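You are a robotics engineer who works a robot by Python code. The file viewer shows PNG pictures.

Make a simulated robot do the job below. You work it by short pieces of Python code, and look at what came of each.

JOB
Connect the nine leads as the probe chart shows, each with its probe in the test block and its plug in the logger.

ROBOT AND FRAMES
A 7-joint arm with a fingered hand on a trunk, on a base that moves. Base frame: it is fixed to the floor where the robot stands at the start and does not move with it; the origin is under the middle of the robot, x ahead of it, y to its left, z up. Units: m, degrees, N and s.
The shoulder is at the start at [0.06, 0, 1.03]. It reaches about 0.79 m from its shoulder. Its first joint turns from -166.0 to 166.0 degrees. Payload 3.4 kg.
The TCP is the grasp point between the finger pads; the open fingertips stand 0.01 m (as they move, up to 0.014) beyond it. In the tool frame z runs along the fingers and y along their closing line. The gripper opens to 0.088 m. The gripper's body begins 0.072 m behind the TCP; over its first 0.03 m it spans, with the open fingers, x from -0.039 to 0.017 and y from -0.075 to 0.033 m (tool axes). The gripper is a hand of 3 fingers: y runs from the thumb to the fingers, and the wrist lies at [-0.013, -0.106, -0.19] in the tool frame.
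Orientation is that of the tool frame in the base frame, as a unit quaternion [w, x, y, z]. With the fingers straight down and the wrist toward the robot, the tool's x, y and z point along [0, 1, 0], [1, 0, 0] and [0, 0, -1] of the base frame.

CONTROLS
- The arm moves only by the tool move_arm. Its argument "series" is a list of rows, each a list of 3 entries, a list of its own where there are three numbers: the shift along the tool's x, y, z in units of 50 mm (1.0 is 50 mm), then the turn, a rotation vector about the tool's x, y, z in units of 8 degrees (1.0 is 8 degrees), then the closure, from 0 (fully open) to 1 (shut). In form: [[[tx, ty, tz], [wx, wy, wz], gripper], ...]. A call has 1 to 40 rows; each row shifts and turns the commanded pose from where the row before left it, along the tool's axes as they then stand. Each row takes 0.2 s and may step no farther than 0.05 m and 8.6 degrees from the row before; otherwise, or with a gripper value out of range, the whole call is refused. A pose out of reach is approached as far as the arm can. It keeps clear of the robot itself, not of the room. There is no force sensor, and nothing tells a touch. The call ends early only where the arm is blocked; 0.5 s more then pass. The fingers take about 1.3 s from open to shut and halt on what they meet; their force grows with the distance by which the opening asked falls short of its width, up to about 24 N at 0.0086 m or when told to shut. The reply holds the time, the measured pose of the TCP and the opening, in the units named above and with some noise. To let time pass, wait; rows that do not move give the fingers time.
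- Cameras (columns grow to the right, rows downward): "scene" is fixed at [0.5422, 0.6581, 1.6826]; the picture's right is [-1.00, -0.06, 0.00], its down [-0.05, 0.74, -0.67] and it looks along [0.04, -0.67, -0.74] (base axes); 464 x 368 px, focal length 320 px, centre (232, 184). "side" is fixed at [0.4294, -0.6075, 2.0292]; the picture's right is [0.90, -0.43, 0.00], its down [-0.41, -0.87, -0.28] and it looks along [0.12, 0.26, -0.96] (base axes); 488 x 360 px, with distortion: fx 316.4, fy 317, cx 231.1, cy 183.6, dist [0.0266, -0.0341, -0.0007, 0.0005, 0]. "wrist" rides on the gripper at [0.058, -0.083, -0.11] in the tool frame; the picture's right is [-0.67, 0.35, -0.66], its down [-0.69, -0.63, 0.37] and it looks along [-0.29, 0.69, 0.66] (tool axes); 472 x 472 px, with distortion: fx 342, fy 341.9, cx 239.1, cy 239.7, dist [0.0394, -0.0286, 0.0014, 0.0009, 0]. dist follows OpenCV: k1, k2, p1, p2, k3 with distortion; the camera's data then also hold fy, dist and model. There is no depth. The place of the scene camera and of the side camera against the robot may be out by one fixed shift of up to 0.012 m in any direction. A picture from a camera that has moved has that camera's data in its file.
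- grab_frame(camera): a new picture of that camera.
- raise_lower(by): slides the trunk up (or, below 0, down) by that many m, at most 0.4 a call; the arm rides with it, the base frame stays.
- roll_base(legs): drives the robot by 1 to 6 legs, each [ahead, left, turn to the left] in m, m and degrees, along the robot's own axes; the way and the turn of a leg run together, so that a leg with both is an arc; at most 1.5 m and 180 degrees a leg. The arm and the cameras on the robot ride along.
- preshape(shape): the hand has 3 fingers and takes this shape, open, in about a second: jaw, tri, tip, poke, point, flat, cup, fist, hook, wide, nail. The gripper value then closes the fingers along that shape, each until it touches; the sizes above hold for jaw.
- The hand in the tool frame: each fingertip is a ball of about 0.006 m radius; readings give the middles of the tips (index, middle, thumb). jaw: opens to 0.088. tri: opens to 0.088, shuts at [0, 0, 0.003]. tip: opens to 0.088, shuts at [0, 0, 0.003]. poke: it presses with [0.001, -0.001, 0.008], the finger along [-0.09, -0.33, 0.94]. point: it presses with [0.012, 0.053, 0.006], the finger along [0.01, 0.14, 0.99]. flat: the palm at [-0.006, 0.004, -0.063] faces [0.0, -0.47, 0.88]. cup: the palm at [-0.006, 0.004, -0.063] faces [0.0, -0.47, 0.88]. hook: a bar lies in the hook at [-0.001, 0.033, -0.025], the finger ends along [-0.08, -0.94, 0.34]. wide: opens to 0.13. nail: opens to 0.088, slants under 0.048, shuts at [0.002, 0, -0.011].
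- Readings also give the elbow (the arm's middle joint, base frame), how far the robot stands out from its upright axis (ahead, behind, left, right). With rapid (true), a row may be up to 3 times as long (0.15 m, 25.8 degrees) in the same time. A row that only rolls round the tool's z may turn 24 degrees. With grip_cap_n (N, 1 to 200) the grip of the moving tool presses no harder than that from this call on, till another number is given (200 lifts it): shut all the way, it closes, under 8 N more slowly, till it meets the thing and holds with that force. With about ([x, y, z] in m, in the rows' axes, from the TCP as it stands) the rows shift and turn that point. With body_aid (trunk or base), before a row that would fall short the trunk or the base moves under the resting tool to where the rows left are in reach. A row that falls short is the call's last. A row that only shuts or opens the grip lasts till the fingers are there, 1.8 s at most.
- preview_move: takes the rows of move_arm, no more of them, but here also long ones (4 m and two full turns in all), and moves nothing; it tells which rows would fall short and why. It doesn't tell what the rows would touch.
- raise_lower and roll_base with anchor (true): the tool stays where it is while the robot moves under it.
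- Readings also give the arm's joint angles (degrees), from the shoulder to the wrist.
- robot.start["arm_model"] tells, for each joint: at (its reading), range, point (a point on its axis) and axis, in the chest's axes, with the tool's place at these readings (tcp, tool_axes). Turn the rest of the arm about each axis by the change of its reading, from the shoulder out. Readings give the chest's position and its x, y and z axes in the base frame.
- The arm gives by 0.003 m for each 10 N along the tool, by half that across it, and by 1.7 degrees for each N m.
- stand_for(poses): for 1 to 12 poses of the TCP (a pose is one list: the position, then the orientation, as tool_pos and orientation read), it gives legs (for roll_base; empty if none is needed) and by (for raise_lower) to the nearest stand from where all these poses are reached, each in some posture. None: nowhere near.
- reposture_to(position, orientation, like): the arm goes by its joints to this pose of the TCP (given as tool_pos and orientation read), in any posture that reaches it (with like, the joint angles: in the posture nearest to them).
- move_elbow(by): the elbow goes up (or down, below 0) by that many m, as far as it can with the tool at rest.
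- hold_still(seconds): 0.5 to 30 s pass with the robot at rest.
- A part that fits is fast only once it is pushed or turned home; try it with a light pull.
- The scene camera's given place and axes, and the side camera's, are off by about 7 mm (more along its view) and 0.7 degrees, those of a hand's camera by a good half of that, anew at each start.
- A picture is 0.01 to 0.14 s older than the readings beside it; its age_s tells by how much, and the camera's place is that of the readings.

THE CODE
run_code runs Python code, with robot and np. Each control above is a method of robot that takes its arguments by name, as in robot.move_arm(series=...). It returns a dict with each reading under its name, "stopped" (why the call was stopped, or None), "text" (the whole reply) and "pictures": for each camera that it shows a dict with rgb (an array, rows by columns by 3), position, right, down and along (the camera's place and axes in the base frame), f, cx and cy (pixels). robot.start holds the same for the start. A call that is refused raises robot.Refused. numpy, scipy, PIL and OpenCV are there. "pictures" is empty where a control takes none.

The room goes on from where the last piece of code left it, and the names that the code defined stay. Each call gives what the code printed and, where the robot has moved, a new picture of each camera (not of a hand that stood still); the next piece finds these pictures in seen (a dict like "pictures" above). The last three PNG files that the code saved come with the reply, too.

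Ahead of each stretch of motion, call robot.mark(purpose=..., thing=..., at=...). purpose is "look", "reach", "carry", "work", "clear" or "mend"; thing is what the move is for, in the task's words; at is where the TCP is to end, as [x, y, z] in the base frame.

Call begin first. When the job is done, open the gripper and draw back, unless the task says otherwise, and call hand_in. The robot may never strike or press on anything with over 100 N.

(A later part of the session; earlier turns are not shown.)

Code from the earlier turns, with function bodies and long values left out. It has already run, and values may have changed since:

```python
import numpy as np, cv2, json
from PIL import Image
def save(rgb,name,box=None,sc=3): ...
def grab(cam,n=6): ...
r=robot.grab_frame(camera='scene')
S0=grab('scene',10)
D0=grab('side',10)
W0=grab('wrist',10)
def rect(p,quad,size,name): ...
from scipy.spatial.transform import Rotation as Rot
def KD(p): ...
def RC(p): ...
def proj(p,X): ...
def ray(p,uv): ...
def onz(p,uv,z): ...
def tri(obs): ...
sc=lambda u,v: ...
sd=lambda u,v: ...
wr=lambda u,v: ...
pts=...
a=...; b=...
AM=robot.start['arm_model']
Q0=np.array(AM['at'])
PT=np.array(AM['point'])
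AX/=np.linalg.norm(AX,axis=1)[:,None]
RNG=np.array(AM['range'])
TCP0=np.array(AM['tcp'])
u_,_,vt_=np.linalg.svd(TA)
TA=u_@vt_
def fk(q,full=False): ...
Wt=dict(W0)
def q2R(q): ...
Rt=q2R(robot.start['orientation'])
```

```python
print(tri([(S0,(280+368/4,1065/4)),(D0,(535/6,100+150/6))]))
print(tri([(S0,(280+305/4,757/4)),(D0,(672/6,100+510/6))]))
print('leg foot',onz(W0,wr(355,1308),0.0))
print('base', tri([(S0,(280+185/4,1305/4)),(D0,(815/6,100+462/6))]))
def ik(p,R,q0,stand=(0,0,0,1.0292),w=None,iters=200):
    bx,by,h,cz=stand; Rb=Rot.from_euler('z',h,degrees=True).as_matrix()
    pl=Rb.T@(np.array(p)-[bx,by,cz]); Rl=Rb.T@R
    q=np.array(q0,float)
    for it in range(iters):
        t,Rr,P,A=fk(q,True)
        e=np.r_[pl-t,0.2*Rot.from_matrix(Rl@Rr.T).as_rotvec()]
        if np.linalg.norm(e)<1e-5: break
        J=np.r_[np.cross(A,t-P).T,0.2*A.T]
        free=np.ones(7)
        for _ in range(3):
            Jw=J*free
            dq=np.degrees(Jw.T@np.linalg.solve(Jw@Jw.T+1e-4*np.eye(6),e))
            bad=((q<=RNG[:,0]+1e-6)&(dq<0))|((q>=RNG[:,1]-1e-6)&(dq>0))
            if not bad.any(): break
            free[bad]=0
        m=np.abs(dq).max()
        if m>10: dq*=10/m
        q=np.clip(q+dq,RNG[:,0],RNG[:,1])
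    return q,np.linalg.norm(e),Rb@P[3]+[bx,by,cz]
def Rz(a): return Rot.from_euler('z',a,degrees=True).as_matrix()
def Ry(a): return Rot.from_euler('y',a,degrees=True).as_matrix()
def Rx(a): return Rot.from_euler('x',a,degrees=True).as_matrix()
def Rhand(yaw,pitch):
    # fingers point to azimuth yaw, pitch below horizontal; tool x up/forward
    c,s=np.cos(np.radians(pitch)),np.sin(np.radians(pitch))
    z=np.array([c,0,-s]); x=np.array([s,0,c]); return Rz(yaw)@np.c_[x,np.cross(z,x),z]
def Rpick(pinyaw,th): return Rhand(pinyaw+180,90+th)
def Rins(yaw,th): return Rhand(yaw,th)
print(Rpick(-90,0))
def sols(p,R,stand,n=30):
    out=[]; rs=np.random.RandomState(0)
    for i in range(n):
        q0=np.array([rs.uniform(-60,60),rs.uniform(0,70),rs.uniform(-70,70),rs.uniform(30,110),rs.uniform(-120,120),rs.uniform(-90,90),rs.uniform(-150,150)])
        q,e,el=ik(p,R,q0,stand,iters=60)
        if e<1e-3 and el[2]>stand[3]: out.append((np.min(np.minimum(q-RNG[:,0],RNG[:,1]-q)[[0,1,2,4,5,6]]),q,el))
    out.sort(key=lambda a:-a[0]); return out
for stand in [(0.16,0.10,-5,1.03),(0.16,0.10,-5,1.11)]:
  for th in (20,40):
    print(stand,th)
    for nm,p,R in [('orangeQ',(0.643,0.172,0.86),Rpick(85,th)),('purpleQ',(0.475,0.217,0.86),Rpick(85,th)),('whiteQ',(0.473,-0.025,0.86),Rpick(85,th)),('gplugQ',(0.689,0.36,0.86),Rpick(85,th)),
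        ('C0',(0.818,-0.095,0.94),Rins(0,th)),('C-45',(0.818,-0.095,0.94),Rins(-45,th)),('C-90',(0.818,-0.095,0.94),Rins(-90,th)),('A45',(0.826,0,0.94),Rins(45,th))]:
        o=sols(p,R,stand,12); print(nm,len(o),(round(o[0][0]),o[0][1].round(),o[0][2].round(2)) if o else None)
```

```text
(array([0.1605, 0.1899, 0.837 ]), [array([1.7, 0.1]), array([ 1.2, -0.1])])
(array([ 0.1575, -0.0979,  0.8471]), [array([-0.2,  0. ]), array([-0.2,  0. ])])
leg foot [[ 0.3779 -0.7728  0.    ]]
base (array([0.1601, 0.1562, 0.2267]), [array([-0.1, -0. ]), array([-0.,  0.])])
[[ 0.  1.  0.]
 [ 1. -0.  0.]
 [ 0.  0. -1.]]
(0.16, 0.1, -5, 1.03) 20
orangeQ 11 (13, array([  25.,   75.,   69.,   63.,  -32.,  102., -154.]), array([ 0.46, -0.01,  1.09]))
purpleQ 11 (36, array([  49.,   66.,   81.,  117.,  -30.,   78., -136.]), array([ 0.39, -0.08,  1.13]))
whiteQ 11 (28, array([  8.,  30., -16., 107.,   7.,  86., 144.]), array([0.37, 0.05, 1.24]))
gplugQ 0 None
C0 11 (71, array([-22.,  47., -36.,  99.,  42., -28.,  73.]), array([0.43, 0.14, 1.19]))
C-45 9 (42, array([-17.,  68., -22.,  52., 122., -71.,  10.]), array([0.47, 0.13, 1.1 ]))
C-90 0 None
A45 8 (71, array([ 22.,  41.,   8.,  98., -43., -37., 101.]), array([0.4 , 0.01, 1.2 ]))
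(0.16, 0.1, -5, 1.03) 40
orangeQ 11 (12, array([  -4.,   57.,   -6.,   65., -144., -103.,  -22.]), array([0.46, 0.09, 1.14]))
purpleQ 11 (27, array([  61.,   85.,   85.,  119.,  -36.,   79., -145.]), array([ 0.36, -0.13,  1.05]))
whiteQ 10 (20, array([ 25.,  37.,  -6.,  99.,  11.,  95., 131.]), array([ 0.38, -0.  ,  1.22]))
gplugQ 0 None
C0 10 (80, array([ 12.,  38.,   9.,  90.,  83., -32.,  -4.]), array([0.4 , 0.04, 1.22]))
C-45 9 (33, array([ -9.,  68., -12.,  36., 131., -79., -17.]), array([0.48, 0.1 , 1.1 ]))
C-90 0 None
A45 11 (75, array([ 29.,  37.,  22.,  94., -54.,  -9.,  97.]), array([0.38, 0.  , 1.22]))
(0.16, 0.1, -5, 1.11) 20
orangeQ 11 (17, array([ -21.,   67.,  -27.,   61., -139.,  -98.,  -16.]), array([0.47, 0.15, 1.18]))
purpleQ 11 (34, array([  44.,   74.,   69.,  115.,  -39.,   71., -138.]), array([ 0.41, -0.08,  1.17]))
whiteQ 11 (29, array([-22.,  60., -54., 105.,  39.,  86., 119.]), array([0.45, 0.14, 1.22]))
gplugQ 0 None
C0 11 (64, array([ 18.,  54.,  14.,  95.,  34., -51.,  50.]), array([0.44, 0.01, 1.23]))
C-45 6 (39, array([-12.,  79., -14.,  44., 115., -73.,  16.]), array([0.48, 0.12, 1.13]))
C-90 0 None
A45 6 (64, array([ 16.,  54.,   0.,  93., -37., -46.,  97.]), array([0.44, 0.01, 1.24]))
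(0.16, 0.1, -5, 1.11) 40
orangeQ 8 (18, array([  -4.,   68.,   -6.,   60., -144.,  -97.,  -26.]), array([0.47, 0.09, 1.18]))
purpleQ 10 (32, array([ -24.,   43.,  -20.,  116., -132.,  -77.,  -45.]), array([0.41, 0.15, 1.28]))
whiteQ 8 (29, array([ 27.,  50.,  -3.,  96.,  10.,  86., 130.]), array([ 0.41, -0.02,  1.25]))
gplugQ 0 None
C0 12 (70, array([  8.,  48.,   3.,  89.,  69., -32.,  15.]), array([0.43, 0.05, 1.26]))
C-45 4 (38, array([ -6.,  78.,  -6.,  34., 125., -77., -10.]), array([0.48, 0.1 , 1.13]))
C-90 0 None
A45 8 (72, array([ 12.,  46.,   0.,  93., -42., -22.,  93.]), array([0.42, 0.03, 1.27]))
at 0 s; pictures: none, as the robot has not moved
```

```python
def margin(q): return np.min(np.minimum(q-RNG[:,0],RNG[:,1]-q)[[0,1,2,4,5,6]])
def family(p,R,stand,seeds):
    out=[]
    for q0 in seeds:
        q,e,el=ik(p,R,q0,stand,iters=50)
        if e<1e-3 and el[2]>1.03 and 90<q[4]+q[6]<260: out.append((margin(q),q,el))
    out.sort(key=lambda a:-a[0]); return out
seeds=[np.array([j3*0.5,55,j3,80,j5,j6,j7],float) for j3 in(-70,-35,0,35) for j5,j6,j7 in((20,90,140),(150,-90,10))]
import time; t=time.time()
for th in (25,45):
  for sy in (0.0,0.15,0.3):
    stand=(0.18+0.09*sy,sy,-5,1.11); print('th',th,'stand',stand)
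    for nm,p in [('orange',(0.643,0.172,0.86)),('blue',(0.545,0.19,0.86)),('purple',(0.475,0.217,0.86)),('white',(0.473,-0.025,0.86)),('gplug',(0.689,0.36,0.86)),('rplug',(0.449,0.376,0.86))]:
        o=family(p,Rpick(85,th),stand,seeds); print('  ',nm,len(o),(round(o[0][0]),o[0][1].round(),o[0][2].round(2)) if o else None)
print(time.time()-t)
```

```text
th 25 stand (0.18, 0.0, -5, 1.11)
   orange 8 (8, array([-39.,  69., -40.,  66.,  62.,  99., 164.]), array([0.46, 0.12, 1.18]))
   blue 8 (17, array([-55.,  56., -42.,  98.,  62.,  89., 155.]), array([0.41, 0.16, 1.24]))
   purple 8 (18, array([-67.,  48., -43., 114.,  66.,  82., 154.]), array([0.36, 0.17, 1.26]))
   white 8 (38, array([-19.,  41., -32., 119.,  31.,  75., 134.]), array([0.43, 0.02, 1.29]))
   gplug 0 None
   rplug 4 (8, array([ -4.,  74.,  64.,  95., 156., -51.,  54.]), array([0.5 , 0.02, 1.17]))
th 25 stand (0.1935, 0.15, -5, 1.11)
   orange 8 (20, array([-16.,  61., -26.,  75.,  38.,  94., 152.]), array([0.5 , 0.18, 1.21]))
   blue 8 (27, array([-24.,  45., -27., 107.,  37.,  80., 145.]), array([0.46, 0.2 , 1.27]))
   purple 8 (35, array([-50.,  46., -48., 125.,  52.,  80., 134.]), array([0.42, 0.27, 1.27]))
   white 8 (37, array([ 17.,  45., -18., 103.,   8.,  78., 131.]), array([0.44, 0.06, 1.27]))
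   gplug 4 (1, array([ -1.,  83.,  52.,  43., 163., -92.,  21.]), array([0.52, 0.15, 1.12]))
   rplug 8 (18, array([-73.,  45., -43., 122.,  69.,  78., 154.]), array([0.35, 0.32, 1.28]))
th 25 stand (0.207, 0.3, -5, 1.11)
   orange 8 (18, array([ 11.,  63., -11.,  64.,  16.,  97., 146.]), array([0.5 , 0.22, 1.2 ]))
   blue 8 (31, array([ 10.,  46., -13.,  99.,  14.,  80., 141.]), array([0.47, 0.23, 1.27]))
   purple 8 (41, array([-12.,  42., -36., 119.,  26.,  74., 126.]), array([0.46, 0.3 , 1.28]))
   white 8 (24, array([ 34.,  62., -22.,  71.,   4.,  91., 118.]), array([0.45, 0.13, 1.2 ]))
   gplug 8 (13, array([-17.,  67., -24.,  62.,  41.,  98., 159.]), array([0.52, 0.33, 1.18]))
   rplug 8 (39, array([-55.,  42., -49., 134.,  53.,  76., 132.]), array([0.41, 0.42, 1.29]))
th 45 stand (0.18, 0.0, -5, 1.11)
   orange 8 (20, array([-19.,  65., -14.,  69.,  53.,  93., 152.]), array([0.49, 0.05, 1.19]))
   blue 8 (30, array([-26.,  50., -14., 101.,  55.,  81., 142.]), array([0.45, 0.06, 1.25]))
   purple 8 (35, array([-31.,  42., -11., 118.,  60.,  72., 137.]), array([0.42, 0.08, 1.28]))
   white 8 (36, array([ 15.,  44.,  -6., 112.,  23.,  79., 127.]), array([ 0.43, -0.08,  1.27]))
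   gplug 0 None
   rplug 8 (22, array([-71.,  53., -31., 105.,  89.,  79., 150.]), array([0.35, 0.19, 1.24]))
th 45 stand (0.1935, 0.15, -5, 1.11)
   orange 8 (20, array([  7.,  64.,  -1.,  71.,  29.,  95., 146.]), array([0.5 , 0.09, 1.2 ]))
   blue 8 (35, array([  8.,  48.,  -0., 103.,  29.,  80., 137.]), array([0.47, 0.1 , 1.26]))
   purple 8 (39, array([  7.,  40.,   1., 122.,  31.,  70., 133.]), array([0.44, 0.11, 1.29]))
   white 8 (24, array([ 46.,  54.,   9.,  91.,  -2.,  91., 128.]), array([ 0.4 , -0.03,  1.24]))
   gplug 8 (12, array([-28.,  77., -31.,  50.,  71., 103., 159.]), array([0.5 , 0.23, 1.14]))
   rplug 8 (38, array([-33.,  39., -10., 126.,  63.,  68., 134.]), array([0.42, 0.23, 1.29]))
th 45 stand (0.207, 0.3, -5, 1.11)
   orange 8 (7, array([ 30.,  75.,  14.,  51.,   6., 108., 143.]), array([0.48, 0.15, 1.15]))
   blue 8 (25, array([ 38.,  55.,  13.,  90.,   4.,  90., 137.]), array([0.44, 0.14, 1.23]))
   purple 8 (36, array([ 42.,  46.,  13., 111.,   4.,  79., 134.]), array([0.42, 0.15, 1.27]))
   white 8 (1, array([ 44.,  78., -18.,  45.,   6., 114., 107.]), array([0.43, 0.09, 1.13]))
   gplug 8 (17, array([  3.,  69.,   2.,  59.,  32.,  98., 153.]), array([0.52, 0.26, 1.17]))
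   rplug 8 (42, array([  7.,  36.,   1., 131.,  33.,  65., 130.]), array([0.45, 0.26, 1.3 ]))
3.3419744968414307
at 0 s; pictures: none, as the robot has not moved
```

```python
for i in range(4):
    p=robot.grab_frame(camera='wrist')['pictures']['wrist']; print(p['position'],p['along'],p['right'],p['age_s'], p['rgb'][100:103,100,0])
import inspect
print([a for a in dir(robot) if not a.startswith('_')])
def R2q(R):
    x,y,z,w=Rot.from_matrix(R).as_quat(); return [float(w),float(x),float(y),float(z)]
print(robot.stand_for(poses=[list(map(float,[0.62,-0.376,0.86]))+R2q(Rpick(-95,40)),[0.73,-0.038,0.95]+R2q(Rins(20,40)),[0.826,0.0,0.95]+R2q(Rins(0,40)),[0.643,0.172,0.86]+R2q(Rpick(85,40))])['text'])
```

```text
[ 0.1227 -0.2588  1.2841] [ 0.6952 -0.2856 -0.6597] [ 0.3484 -0.6688  0.6566] 0.031 [171 164 126]
[ 0.1227 -0.2588  1.2841] [ 0.6952 -0.2856 -0.6597] [ 0.3484 -0.6688  0.6566] 0.031 [191 183 141]
[ 0.1227 -0.2588  1.2841] [ 0.6952 -0.2856 -0.6597] [ 0.3484 -0.6688  0.6566] 0.031 [184 174 135]
[ 0.1227 -0.2588  1.2841] [ 0.6952 -0.2856 -0.6597] [ 0.3484 -0.6688  0.6566] 0.031 [171 163 126]
['Refused', 'start']
legs: [[0.225, 0.075, 0.0]]
by: -0.1
at 0 s; pictures: scene, wrist, side
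```

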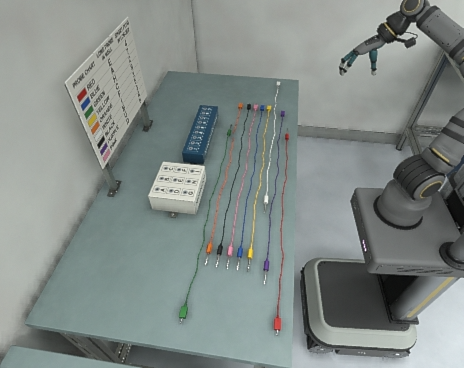

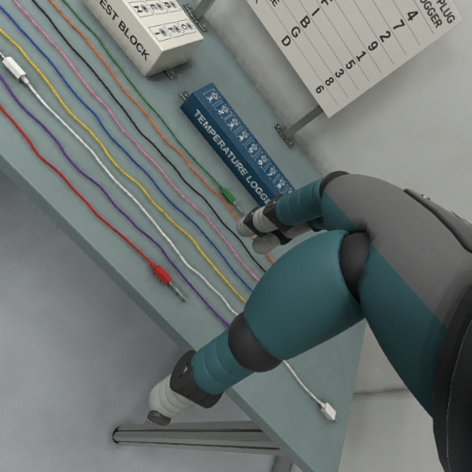

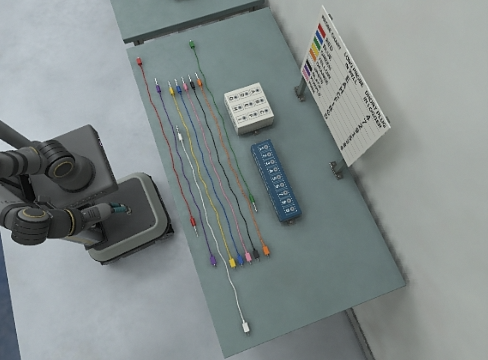

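```python
LOG=[]
def show(r):
    print(r['stopped'],'t',r['time'],'pos',r['tool_pos'],'q',r['orientation'],'gap',r['finger_gap'],'\n J',r['joint angles'],'tips',r['fingertips'],'chest',r['chest position'],'base',r['robot x, y, heading'])
robot.mark(purpose='reach',thing='probe of the green lead',at=[0.622,-0.376,0.86])
r=robot.roll_base(legs=[[0.17,0.005,-5]]); show(r)
r=robot.preshape(shape='tip'); show(r); last=r
W1=grab('wrist',8); S1=grab('scene',6); D1=grab('side',6)
save(W1['rgb'],'a.png',None,3)
save(S1['rgb'],'b.png',(260,10,400,110),8)
save(D1['rgb'],'c.png',(80,150,200,250),8)
```

```text
None t 1.7 pos [0.3426, -0.3348, 1.175] q [0.001, 0.736, 0.676, 0.001] gap 0.0875 
 J [-20.8, -31.4, -71.6, 84.0, -0.4, 83.1, -54.3] tips [[0.0053, 0.0488, 0.0023], [-0.0091, 0.0499, 0.003], [0.0001, -0.0499, 0.0007]] chest [0.1645, -0.0027, 1.0304] base [0.162, -0.0048, -5.1]
None t 2.6 pos [0.3423, -0.3346, 1.175] q [0.001, 0.736, 0.676, 0.001] gap 0.0829 
 J [-20.8, -31.4, -71.6, 84.0, -0.4, 83.1, -54.3] tips [[0.0, 0.0492, 0.0014], [-0.007, -0.0039, -0.0353], [0.0001, -0.0499, 0.0007]] chest [0.1642, -0.0026, 1.0304] base [0.1619, -0.0047, -5.1]
at 3 s; pictures: scene, wrist, side, a.png, b.png, c.png
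```

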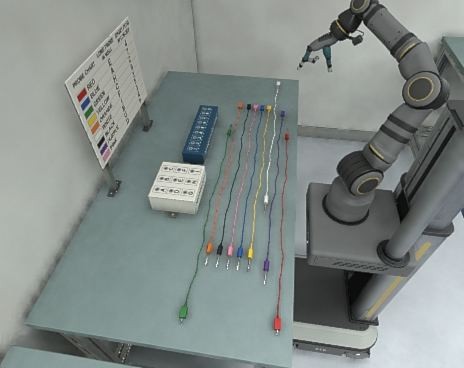

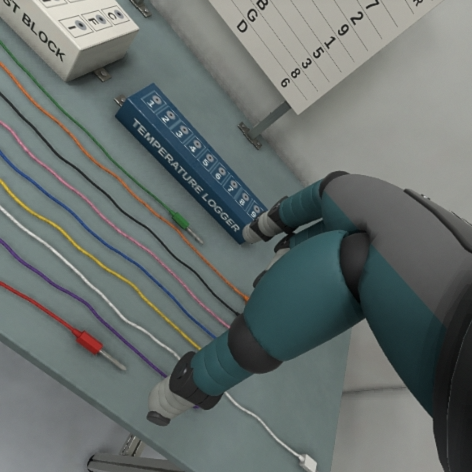

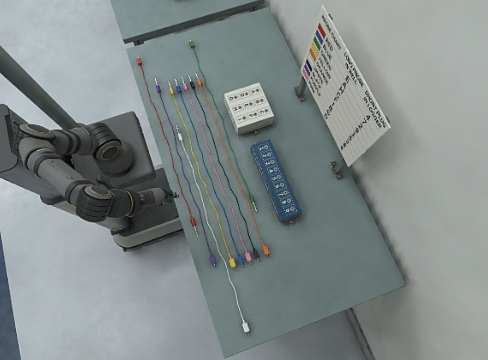

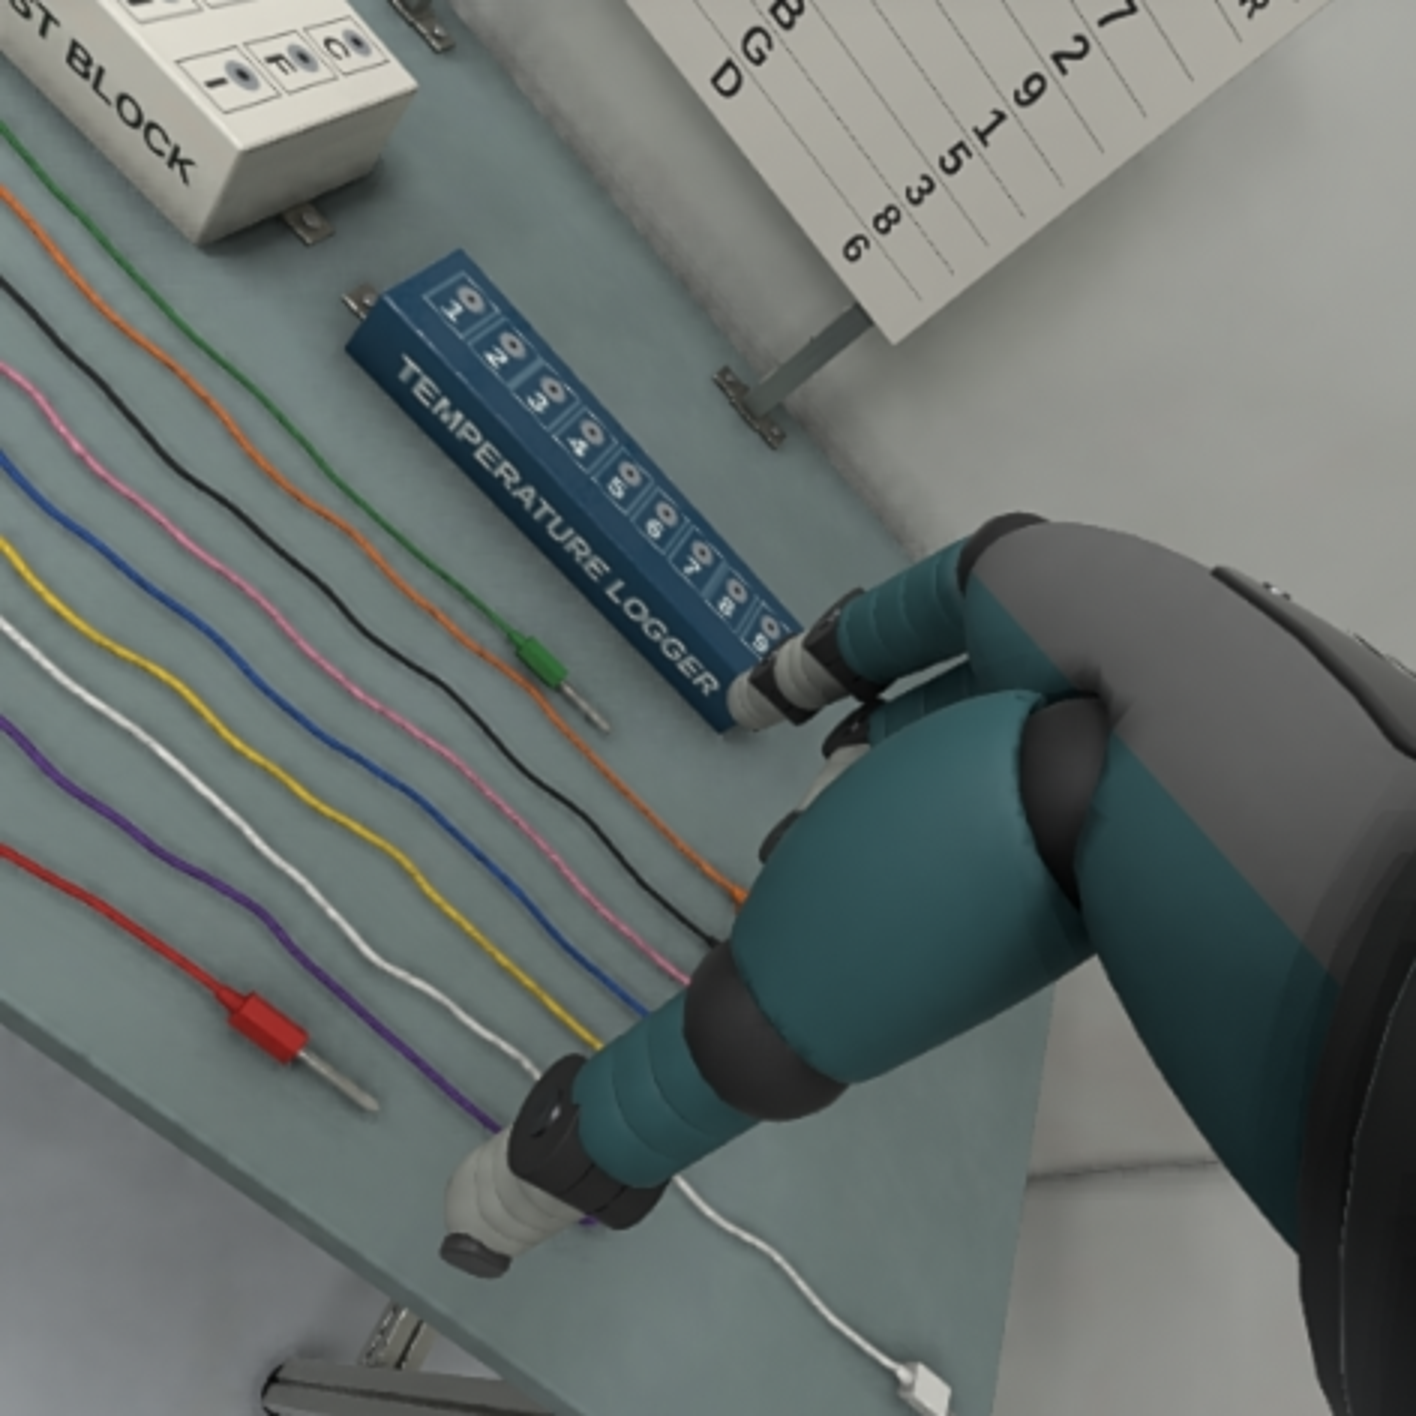

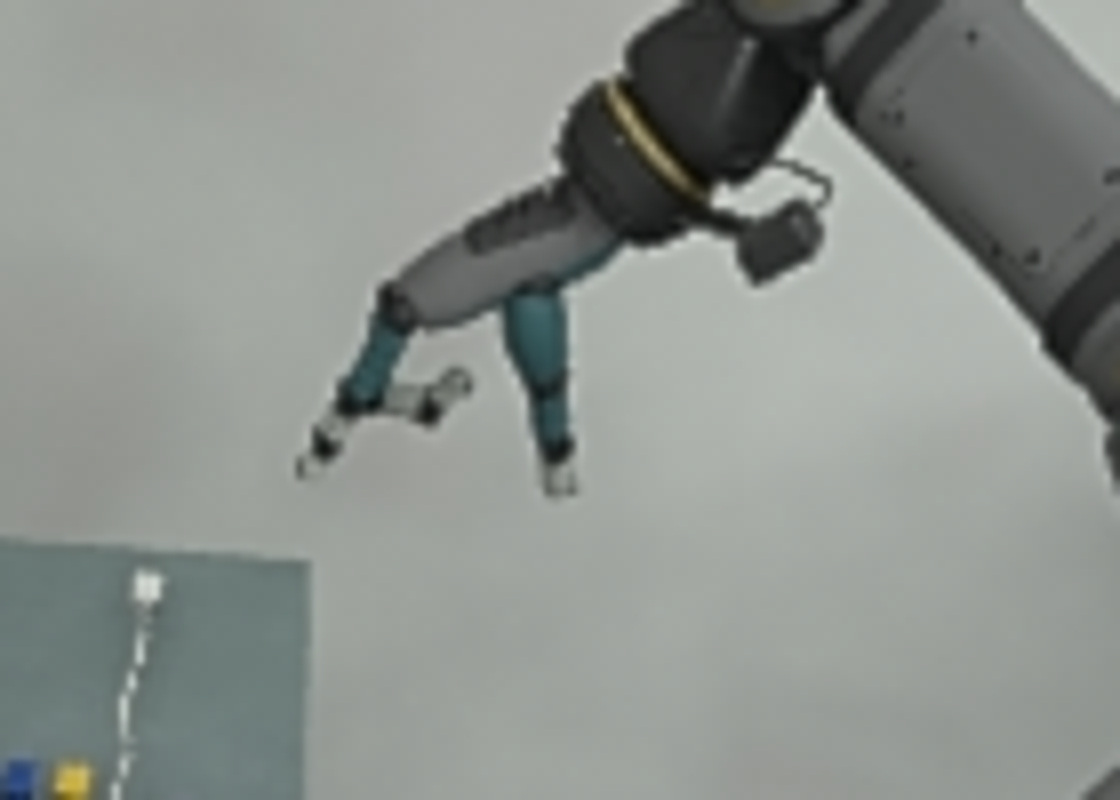

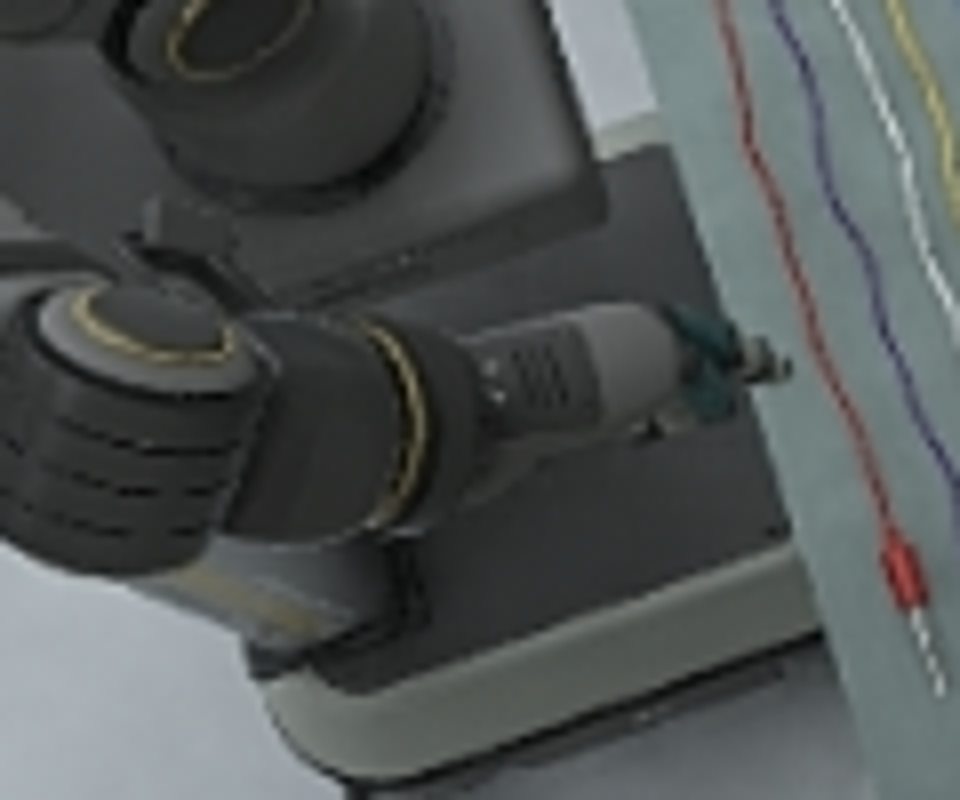

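```python
def crop(p,c,h,sc,grid=10):
    x0,y0=int(c[0]-h),int(c[1]-h)
    im=Image.fromarray(p['rgb']).crop((x0,y0,x0+2*h,y0+2*h)).resize((2*h*sc,2*h*sc),Image.BICUBIC)
    a=np.array(im)
    if grid:
        for g in range((x0//grid+1)*grid,x0+2*h,grid):
            X=int((g-x0+.5)*sc); a[:8,X]=(255,255,0); cv2.putText(a,str(g),(X-12,20),0,0.4,(255,255,0),1)
        for g in range((y0//grid+1)*grid,y0+2*h,grid):
            Y=int((g-y0+.5)*sc); a[Y,:8]=(255,255,0); cv2.putText(a,str(g),(9,Y+4),0,0.4,(255,255,0),1)
        for g in range((x0//grid+1)*grid,x0+2*h,grid):
            for k in range((y0//grid+1)*grid,y0+2*h,grid):
                a[int((k-y0+.5)*sc),int((g-x0+.5)*sc)]=(255,255,0)
    return a
Image.fromarray(np.vstack([np.hstack([crop(W0,(166,280),32,10),crop(W1,(98,350),32,10)]),np.hstack([crop(W0,(232,200),32,10),crop(W1,(186,226),32,10)])])).save('a.png')
Image.fromarray(np.hstack([crop(W0,(328,410),25,12),crop(W1,(305,450),25,12)])).save('b.png')
for k,a,b in [('I',(489,98),(240,75)),('F',(531,89),(303,58)),('C',(571,79),(358,42)),('1',(645,288),(471,298)),('2',(675,325),(512,345)),('5',(763,439),(629,473)),('7',(820,514),(701,552)),('redtip',(558,902),(378,1107)),('red',(487,823),(270,1028)),('green',(684,585),(542,662)),('blkcorner',(441,230),(205,246)),('blktop',(487,153),(241,150))]:
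    print(k,tri([(W0,wr(*a)),(W1,wr(*b))]))
```

```text
I (array([ 0.7461, -0.0862,  0.9174]), [array([0.1, 0.2]), array([-0.1, -0.3])])
F (array([ 0.7974, -0.0896,  0.9147]), [array([0. , 0.2]), array([-0.1, -0.2])])
C (array([ 0.836 , -0.0966,  0.9208]), [array([0.1, 0.2]), array([-0.1, -0.3])])
1 (array([ 0.7768, -0.2239,  0.8965]), [array([0.1, 0.3]), array([-0.2, -0.3])])
2 (array([ 0.7639, -0.2556,  0.9032]), [array([0.4, 0.7]), array([-0.6, -0.8])])
5 (array([ 0.7535, -0.3501,  0.9043]), [array([0.4, 0.4]), array([-0.5, -0.4])])
7 (array([ 0.7537, -0.4159,  0.8996]), [array([-0.1, -0. ]), array([0.1, 0. ])])
redtip (array([ 0.4007, -0.4192,  0.8507]), [array([1.1, 0.7]), array([-1.4, -0.8])])
red (array([ 0.4023, -0.3627,  0.8582]), [array([0.8, 0.6]), array([-1.1, -0.7])])
green (array([ 0.636, -0.376,  0.86 ]), [array([0.7, 0.6]), array([-0.9, -0.7])])
blkcorner (array([ 0.7129, -0.1155,  0.849 ]), [array([0.3, 0.8]), array([-0.6, -0.9])])
blktop (array([ 0.7136, -0.1114,  0.9113]), [array([0.2, 0.7]), array([-0.4, -0.8])])
at 3 s; pictures: a.png, b.png
```

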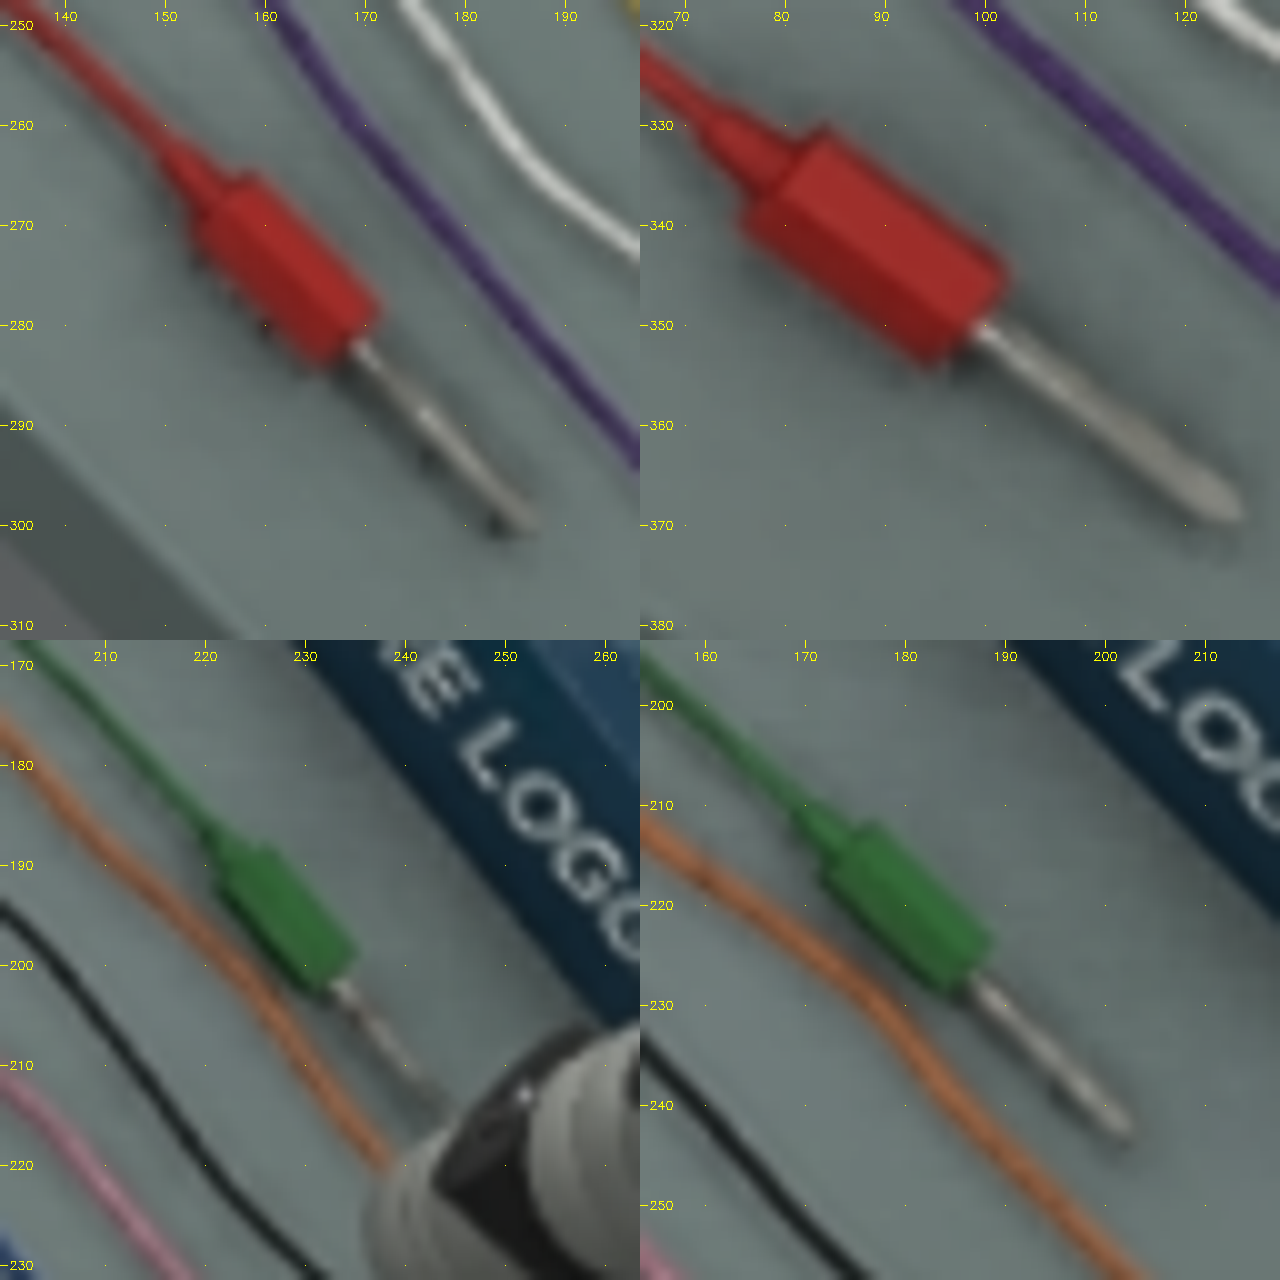

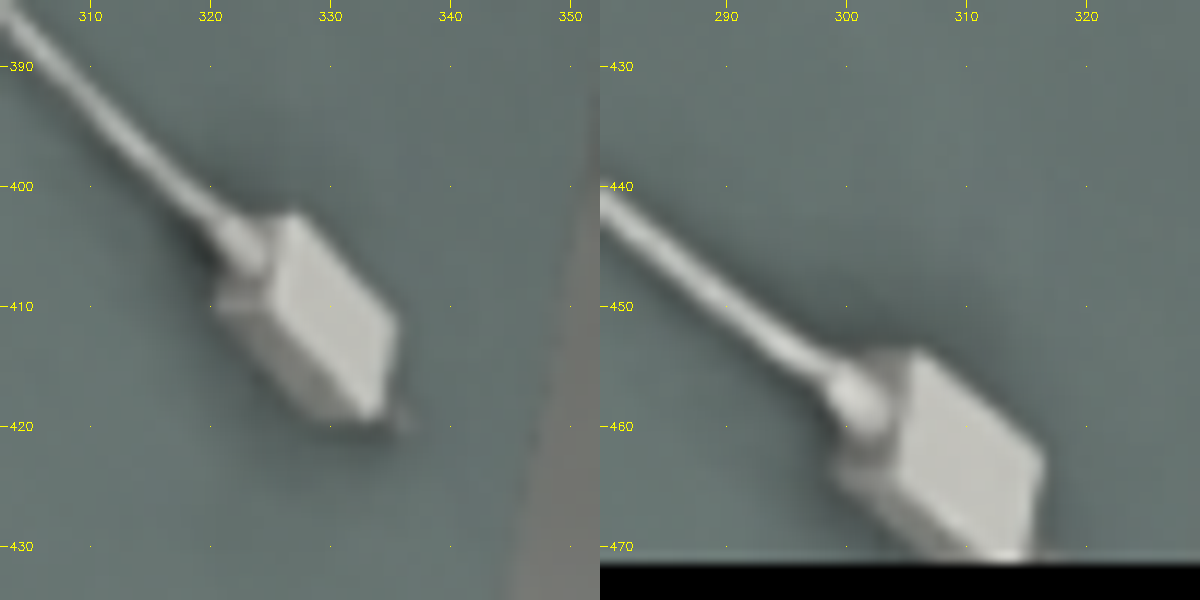

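```python
for nm,p,pp in [('red',W1,[(71.5,330),(79.5,335.5),(98.5,349.5),(125.7,369)]),('green',W1,[(169,210.5),(174.5,214.5),(186.5,227),(202.7,243.5)])]:
    X=onz(p,pp,0.857); print(nm,X,np.linalg.norm(np.diff(X,axis=0),axis=1),np.degrees(np.arctan2(*(X[3]-X[1])[[1,0]])))
X=onz(W1,[(83.5,329.7),(75.7,339.5)],0.857); d=np.linalg.norm(X.mean(0)-W1['position']); print('red width',np.arccos(np.dot(*ray(W1,[(83.5,329.7),(75.7,339.5)])))*d)
X=onz(W0,[(327,402),(335.8,411.7),(333.7,419.5),(324.8,409.7)],0.863); print(X,np.linalg.norm(X-np.roll(X,1,0),axis=1))
print('orange cable',onz(W1,[(170,223),(177,230),(183,238)],0.853))
def pose_of(r):
    return np.array(r['tool_pos'],float), q2R(r['orientation'])
def tool_from_cam(p):
    Rc=RC(p); R=Rc@RCT.T; return p['position']-R@PCT, R
# nominal camera mount, from the readings so far
RCT=Rot.from_matrix([q2R(robot.start['orientation']).T@RC(W0), q2R(last['orientation']).T@RC(W1)]).mean().as_matrix()
PCT=np.mean([q2R(robot.start['orientation']).T@(W0['position']-robot.start['tool_pos']),q2R(last['orientation']).T@(W1['position']-last['tool_pos'])],0)
print(RCT,PCT,q2R(last['orientation']).T@(W1['position']-last['tool_pos']))
from scipy.interpolate import CubicSpline, PchipInterpolator
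from scipy.spatial.transform import RotationSpline, Slerp
def path(wps,vmax=0.035,wmax=7.0,ease=True,nmin=1):
    """wps: list of (p,R,g), first = where the hand is. Smooth dense path -> list of poses per row"""
    P=np.array([w[0] for w in wps]); Rs=Rot.from_matrix([w[1] for w in wps]); G=np.array([w[2] for w in wps],float)
    seg=[max(np.linalg.norm(P[i+1]-P[i])/vmax,np.degrees((Rs[i].inv()*Rs[i+1]).magnitude())/wmax,1e-3) for i in range(len(P)-1)]
    s=np.r_[0,np.cumsum(seg)]; u=np.linspace(0,s[-1],400)
    Pd=PchipInterpolator(s,P)(u); Rd=Slerp(s,Rs)(u); Gd=np.interp(u,s,G)
    c=np.maximum(np.linalg.norm(np.diff(Pd,axis=0),axis=1)/vmax,np.degrees((Rd[:-1].inv()*Rd[1:]).magnitude())/wmax)+1e-9
    c=np.r_[0,np.cumsum(c)]; L=c[-1]
    n=max(nmin,int(np.ceil(L+(1.0 if ease and L>1.5 else 0))))
    w=np.ones(n)
    if ease and L>1.5: w[0]=w[-1]=0.5
    t=np.interp(np.cumsum(w)/w.sum()*L,c,u)
    t=np.clip(t,0,s[-1])
    return [(PchipInterpolator(s,P)(x),Slerp(s,Rs)(x).as_matrix(),float(np.interp(x,s,G))) for x in t]
def rows_of(poses,p,R):
    rows=[]
    for pn,Rn,g in poses:
        rows.append([(R.T@(pn-p)/0.05).tolist(),(np.degrees(Rot.from_matrix(R.T@Rn).as_rotvec())/8).tolist(),float(np.clip(g,0,1))]); p,R=pn,Rn
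    return rows
CMD={'p':pose_of(last)[0],'R':pose_of(last)[1],'g':0.0}
def here(): return (CMD['p'].copy(),CMD['R'].copy(),CMD['g'])
def prev(poses):
    print(robot.preview_move(series=rows_of(poses,CMD['p'],CMD['R'])[:40])['text'])
def run(poses,verbose=True,**kw):
    global last
    for i in range(0,len(poses),40):
        ch=poses[i:i+40]
        r=robot.move_arm(series=rows_of(ch,CMD['p'],CMD['R']),**kw); last=r
        CMD.update(p=ch[-1][0].copy(),R=ch[-1][1].copy(),g=ch[-1][2])
        p,R=pose_of(r); e=p-CMD['p']; er=np.degrees(Rot.from_matrix(R@CMD['R'].T).as_rotvec())
        LOG.append((CMD['p'].copy(),CMD['R'].copy(),{k:v for k,v in r.items() if k!='pictures'}))
        if verbose: print(f"[{len(ch)} rows] t={r['time']} stop={r['stopped']} pos={p} err_mm={(e*1000).round(1)} err_deg={er.round(2)} gap={r['finger_gap']} J={r['joint angles']} cz={r['chest position'][2]}")
        if r['stopped'] or np.linalg.norm(e)>0.012:
            print('!!',r['text']); raise RuntimeError('stopped')
    return r
TH=40
pp=path([here(),(np.array([0.53,-0.30,1.03]),Rpick(-95,15),0.55)]); print(len(pp)); prev(pp)
pp2=path([here(),(np.array([0.53,-0.30,1.03]),Rpick(-95,15),0.55),(np.array([0.635,-0.376,0.86]),Rpick(-95,TH),0.55)]); prev(pp2)
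```

```text
red [[ 0.4036 -0.3394  0.857 ]
 [ 0.4031 -0.3505  0.857 ]
 [ 0.401  -0.3782  0.857 ]
 [ 0.3984 -0.4197  0.857 ]] [0.0111 0.0278 0.0415] -93.91138093445466
green [[ 0.639  -0.3545  0.857 ]
 [ 0.6402 -0.3656  0.857 ]
 [ 0.6364 -0.3939  0.857 ]
 [ 0.6319 -0.4331  0.857 ]] [0.0112 0.0285 0.0394] -97.00426869749083
red width 0.012912711553284328
[[ 0.4324 -0.7517  0.863 ]
 [ 0.43   -0.7794  0.863 ]
 [ 0.4142 -0.7769  0.863 ]
 [ 0.4167 -0.7494  0.863 ]] [0.0158 0.0278 0.016  0.0276]
orange cable [[ 0.6234 -0.368   0.853 ]
 [ 0.6216 -0.3839  0.853 ]
 [ 0.6168 -0.3995  0.853 ]]
[[-0.6696 -0.6857 -0.2854]
 [ 0.3495 -0.63    0.6935]
 [-0.6554  0.3646  0.6615]] [ 0.0563 -0.0823 -0.1097] [ 0.0555 -0.0824 -0.1093]
8
every row is in reach
fingertips at the last pose, as now bent (base frame): [[0.58, -0.306, 1.028], [0.529, -0.299, 1.065], [0.482, -0.297, 1.029]]
every row is in reach
fingertips at the last pose, as now bent (base frame): [[0.685, -0.383, 0.858], [0.635, -0.36, 0.891], [0.587, -0.374, 0.859]]
at 3 s; pictures: scene, wrist, side
```

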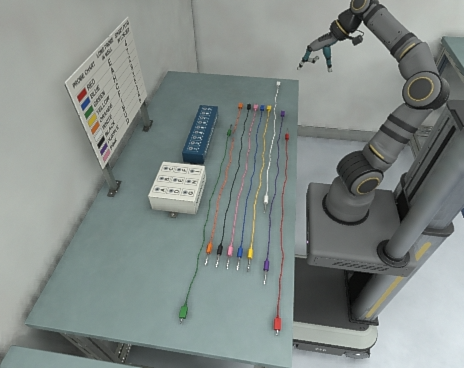

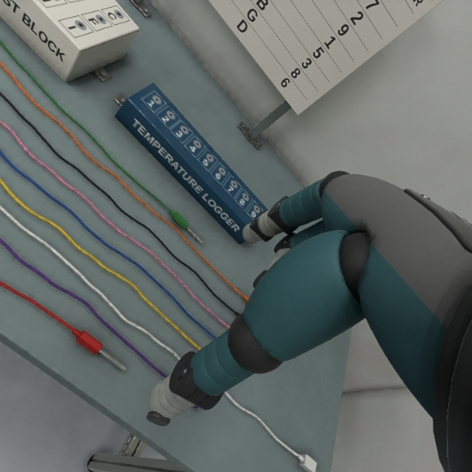

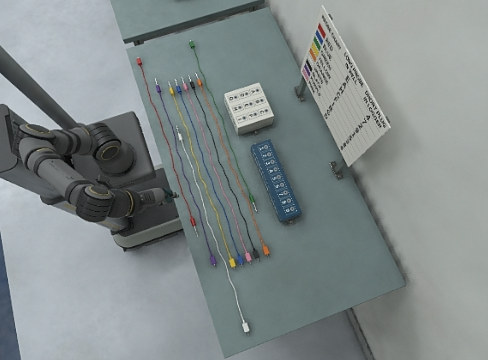

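```python
VIEWS={'W0':W0,'W1':W1}
def look(name,n=6):
    p=grab('wrist',n); p['read']=pose_of(last); p['cmd']=(CMD['p'].copy(),CMD['R'].copy()); p['tips']=np.array(last['fingertips']); p['J']=np.array(last['joint angles']); VIEWS[name]=p
    pr,Rr=p['read']; print(name,'cam in tool',Rr.T@(p['position']-pr),'rot diff',np.degrees(Rot.from_matrix((Rr@RCT).T@RC(p)).as_rotvec()).round(2))
    return p
robot.mark(purpose='reach',thing='probe of the green lead',at=[0.638,-0.38,0.858])
run(path([here(),(np.array([0.57,-0.32,1.00]),Rpick(-96,15),0.62)]))
W2=look('W2'); print(last['fingertips'])
save(W2['rgb'],'a.png',None,3)
```

```text
[10 rows] t=5.3 stop=None pos=[ 0.5724 -0.3238  0.9992] err_mm=[ 2.4 -3.8 -0.8] err_deg=[ 0.11 -0.06  0.04] gap=0.0343 J=[-76.1, -17.2, -110.6, 107.4, -5.8, 28.7, -40.8] cz=1.0304
W2 cam in tool [ 0.0591 -0.0834 -0.1094] rot diff [ 0.15  0.12 -0.08]
[[0.0003, 0.0217, 0.0035], [-0.0072, -0.0029, -0.0402], [0.0002, -0.0238, 0.0027]]
at 5 s; pictures: scene, wrist, side, a.png
```

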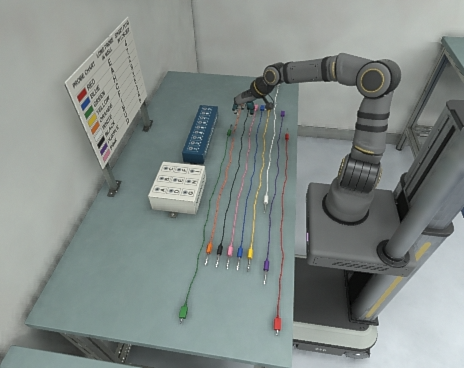

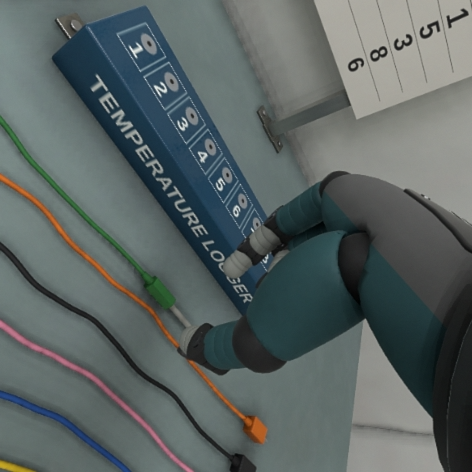

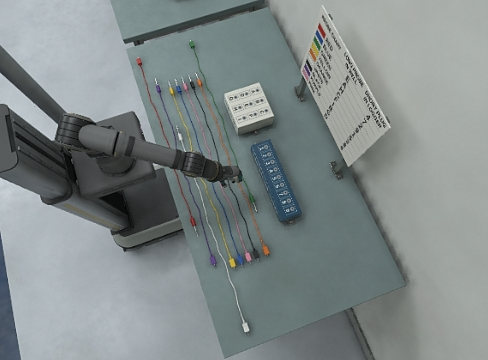

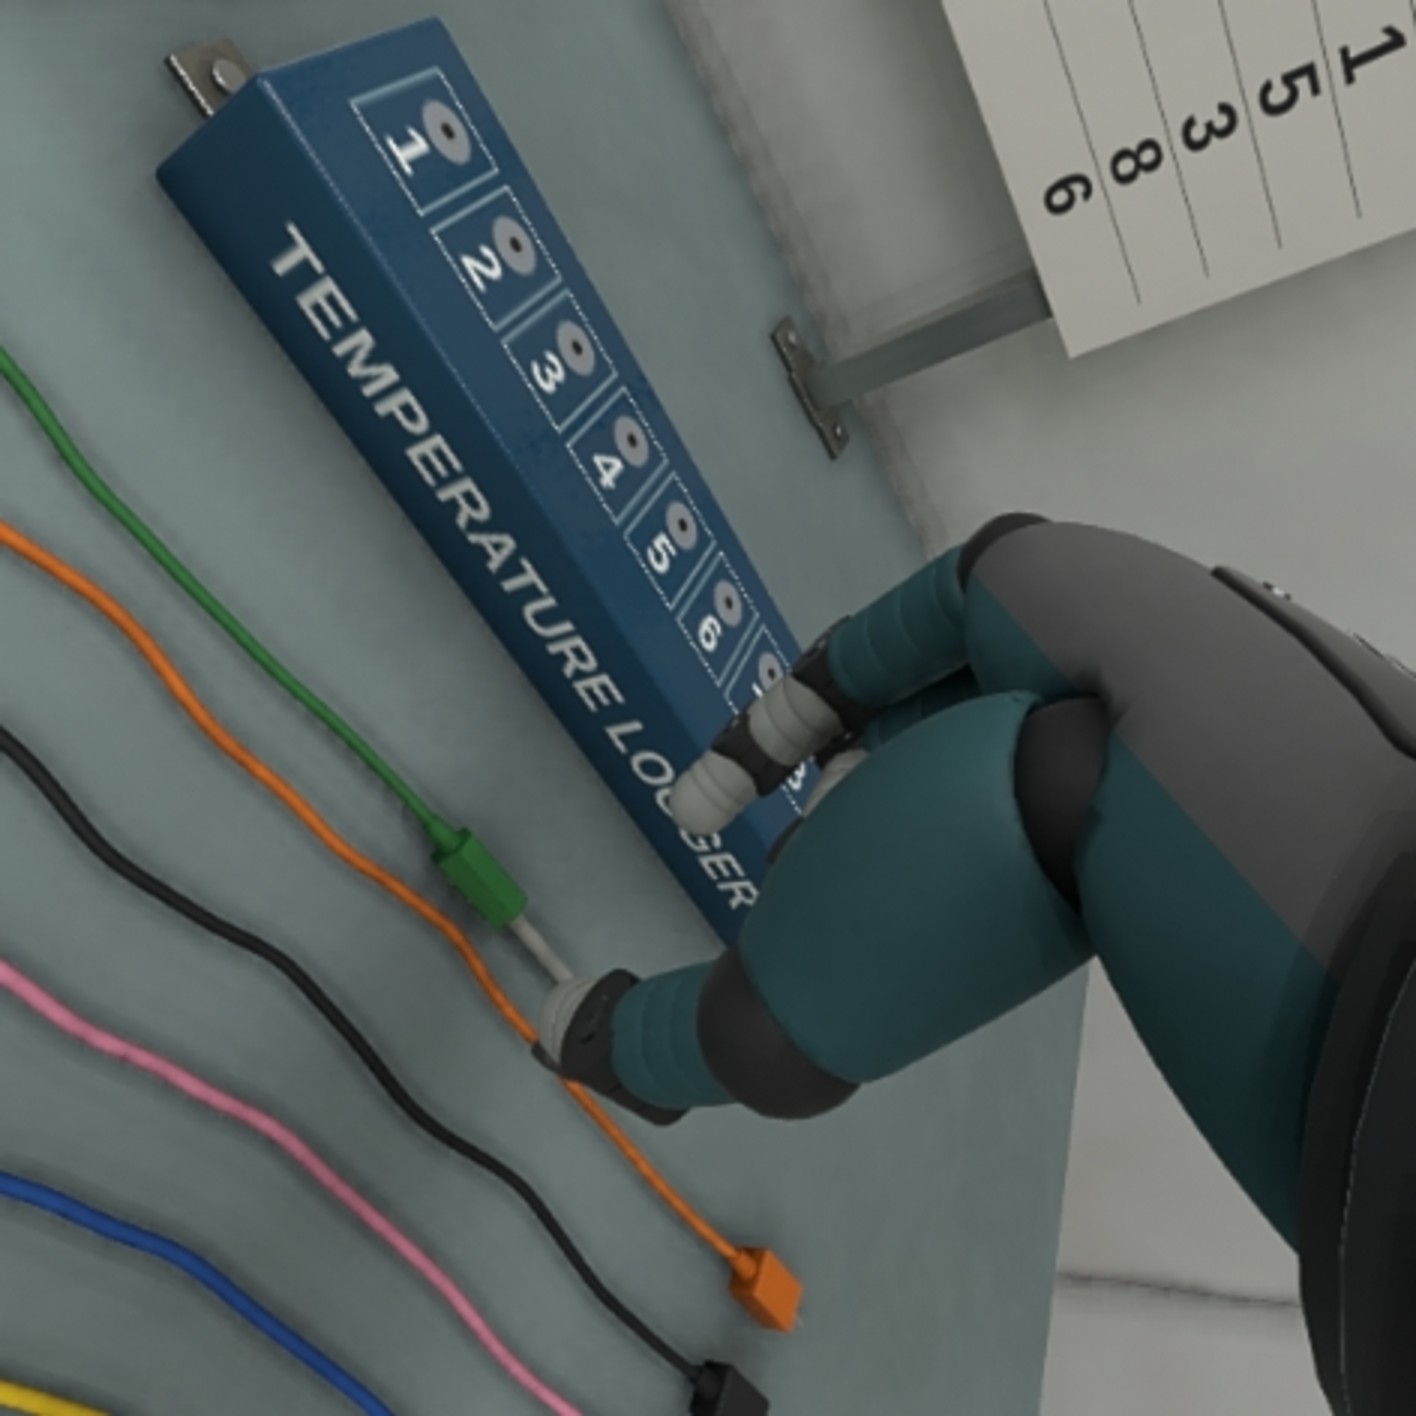

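```python
PCT=np.array([0.058,-0.083,-0.11])
print(onz(W2,[wr(452,843),wr(512,915)],0.857))
TH=45
pp=path([here(),(np.array([0.632,-0.366,0.905]),Rpick(-97,TH),0.77)]); prev(pp)
run(pp)
W3=look('W3',8); print(last['fingertips'],tool_from_cam(W3)[0]-CMD['p'])
save(W3['rgb'],'a.png',None,3)
```

```text
[[ 0.6406 -0.3665  0.857 ]
 [ 0.6374 -0.3966  0.857 ]]
every row is in reach
fingertips at the last pose, as now bent (base frame): [[0.654, -0.372, 0.902], [0.633, -0.344, 0.938], [0.609, -0.367, 0.902]]
[6 rows] t=7.2 stop=None pos=[ 0.6321 -0.3667  0.9035] err_mm=[ 0.1 -0.7 -1.5] err_deg=[-0.25 -0.09 -0.24] gap=0.0175 J=[-119.3, -31.6, -144.1, 109.6, -122.3, 28.0, 60.2] cz=1.0306
W3 cam in tool [ 0.0586 -0.0814 -0.1095] rot diff [0.12 0.01 0.11]
[[-0.0003, 0.0143, 0.003], [-0.0072, -0.0031, -0.0404], [-0.0007, -0.013, 0.0023]] [ 0.002  -0.0007 -0.0024]
at 7 s; pictures: scene, wrist, side, a.png
```

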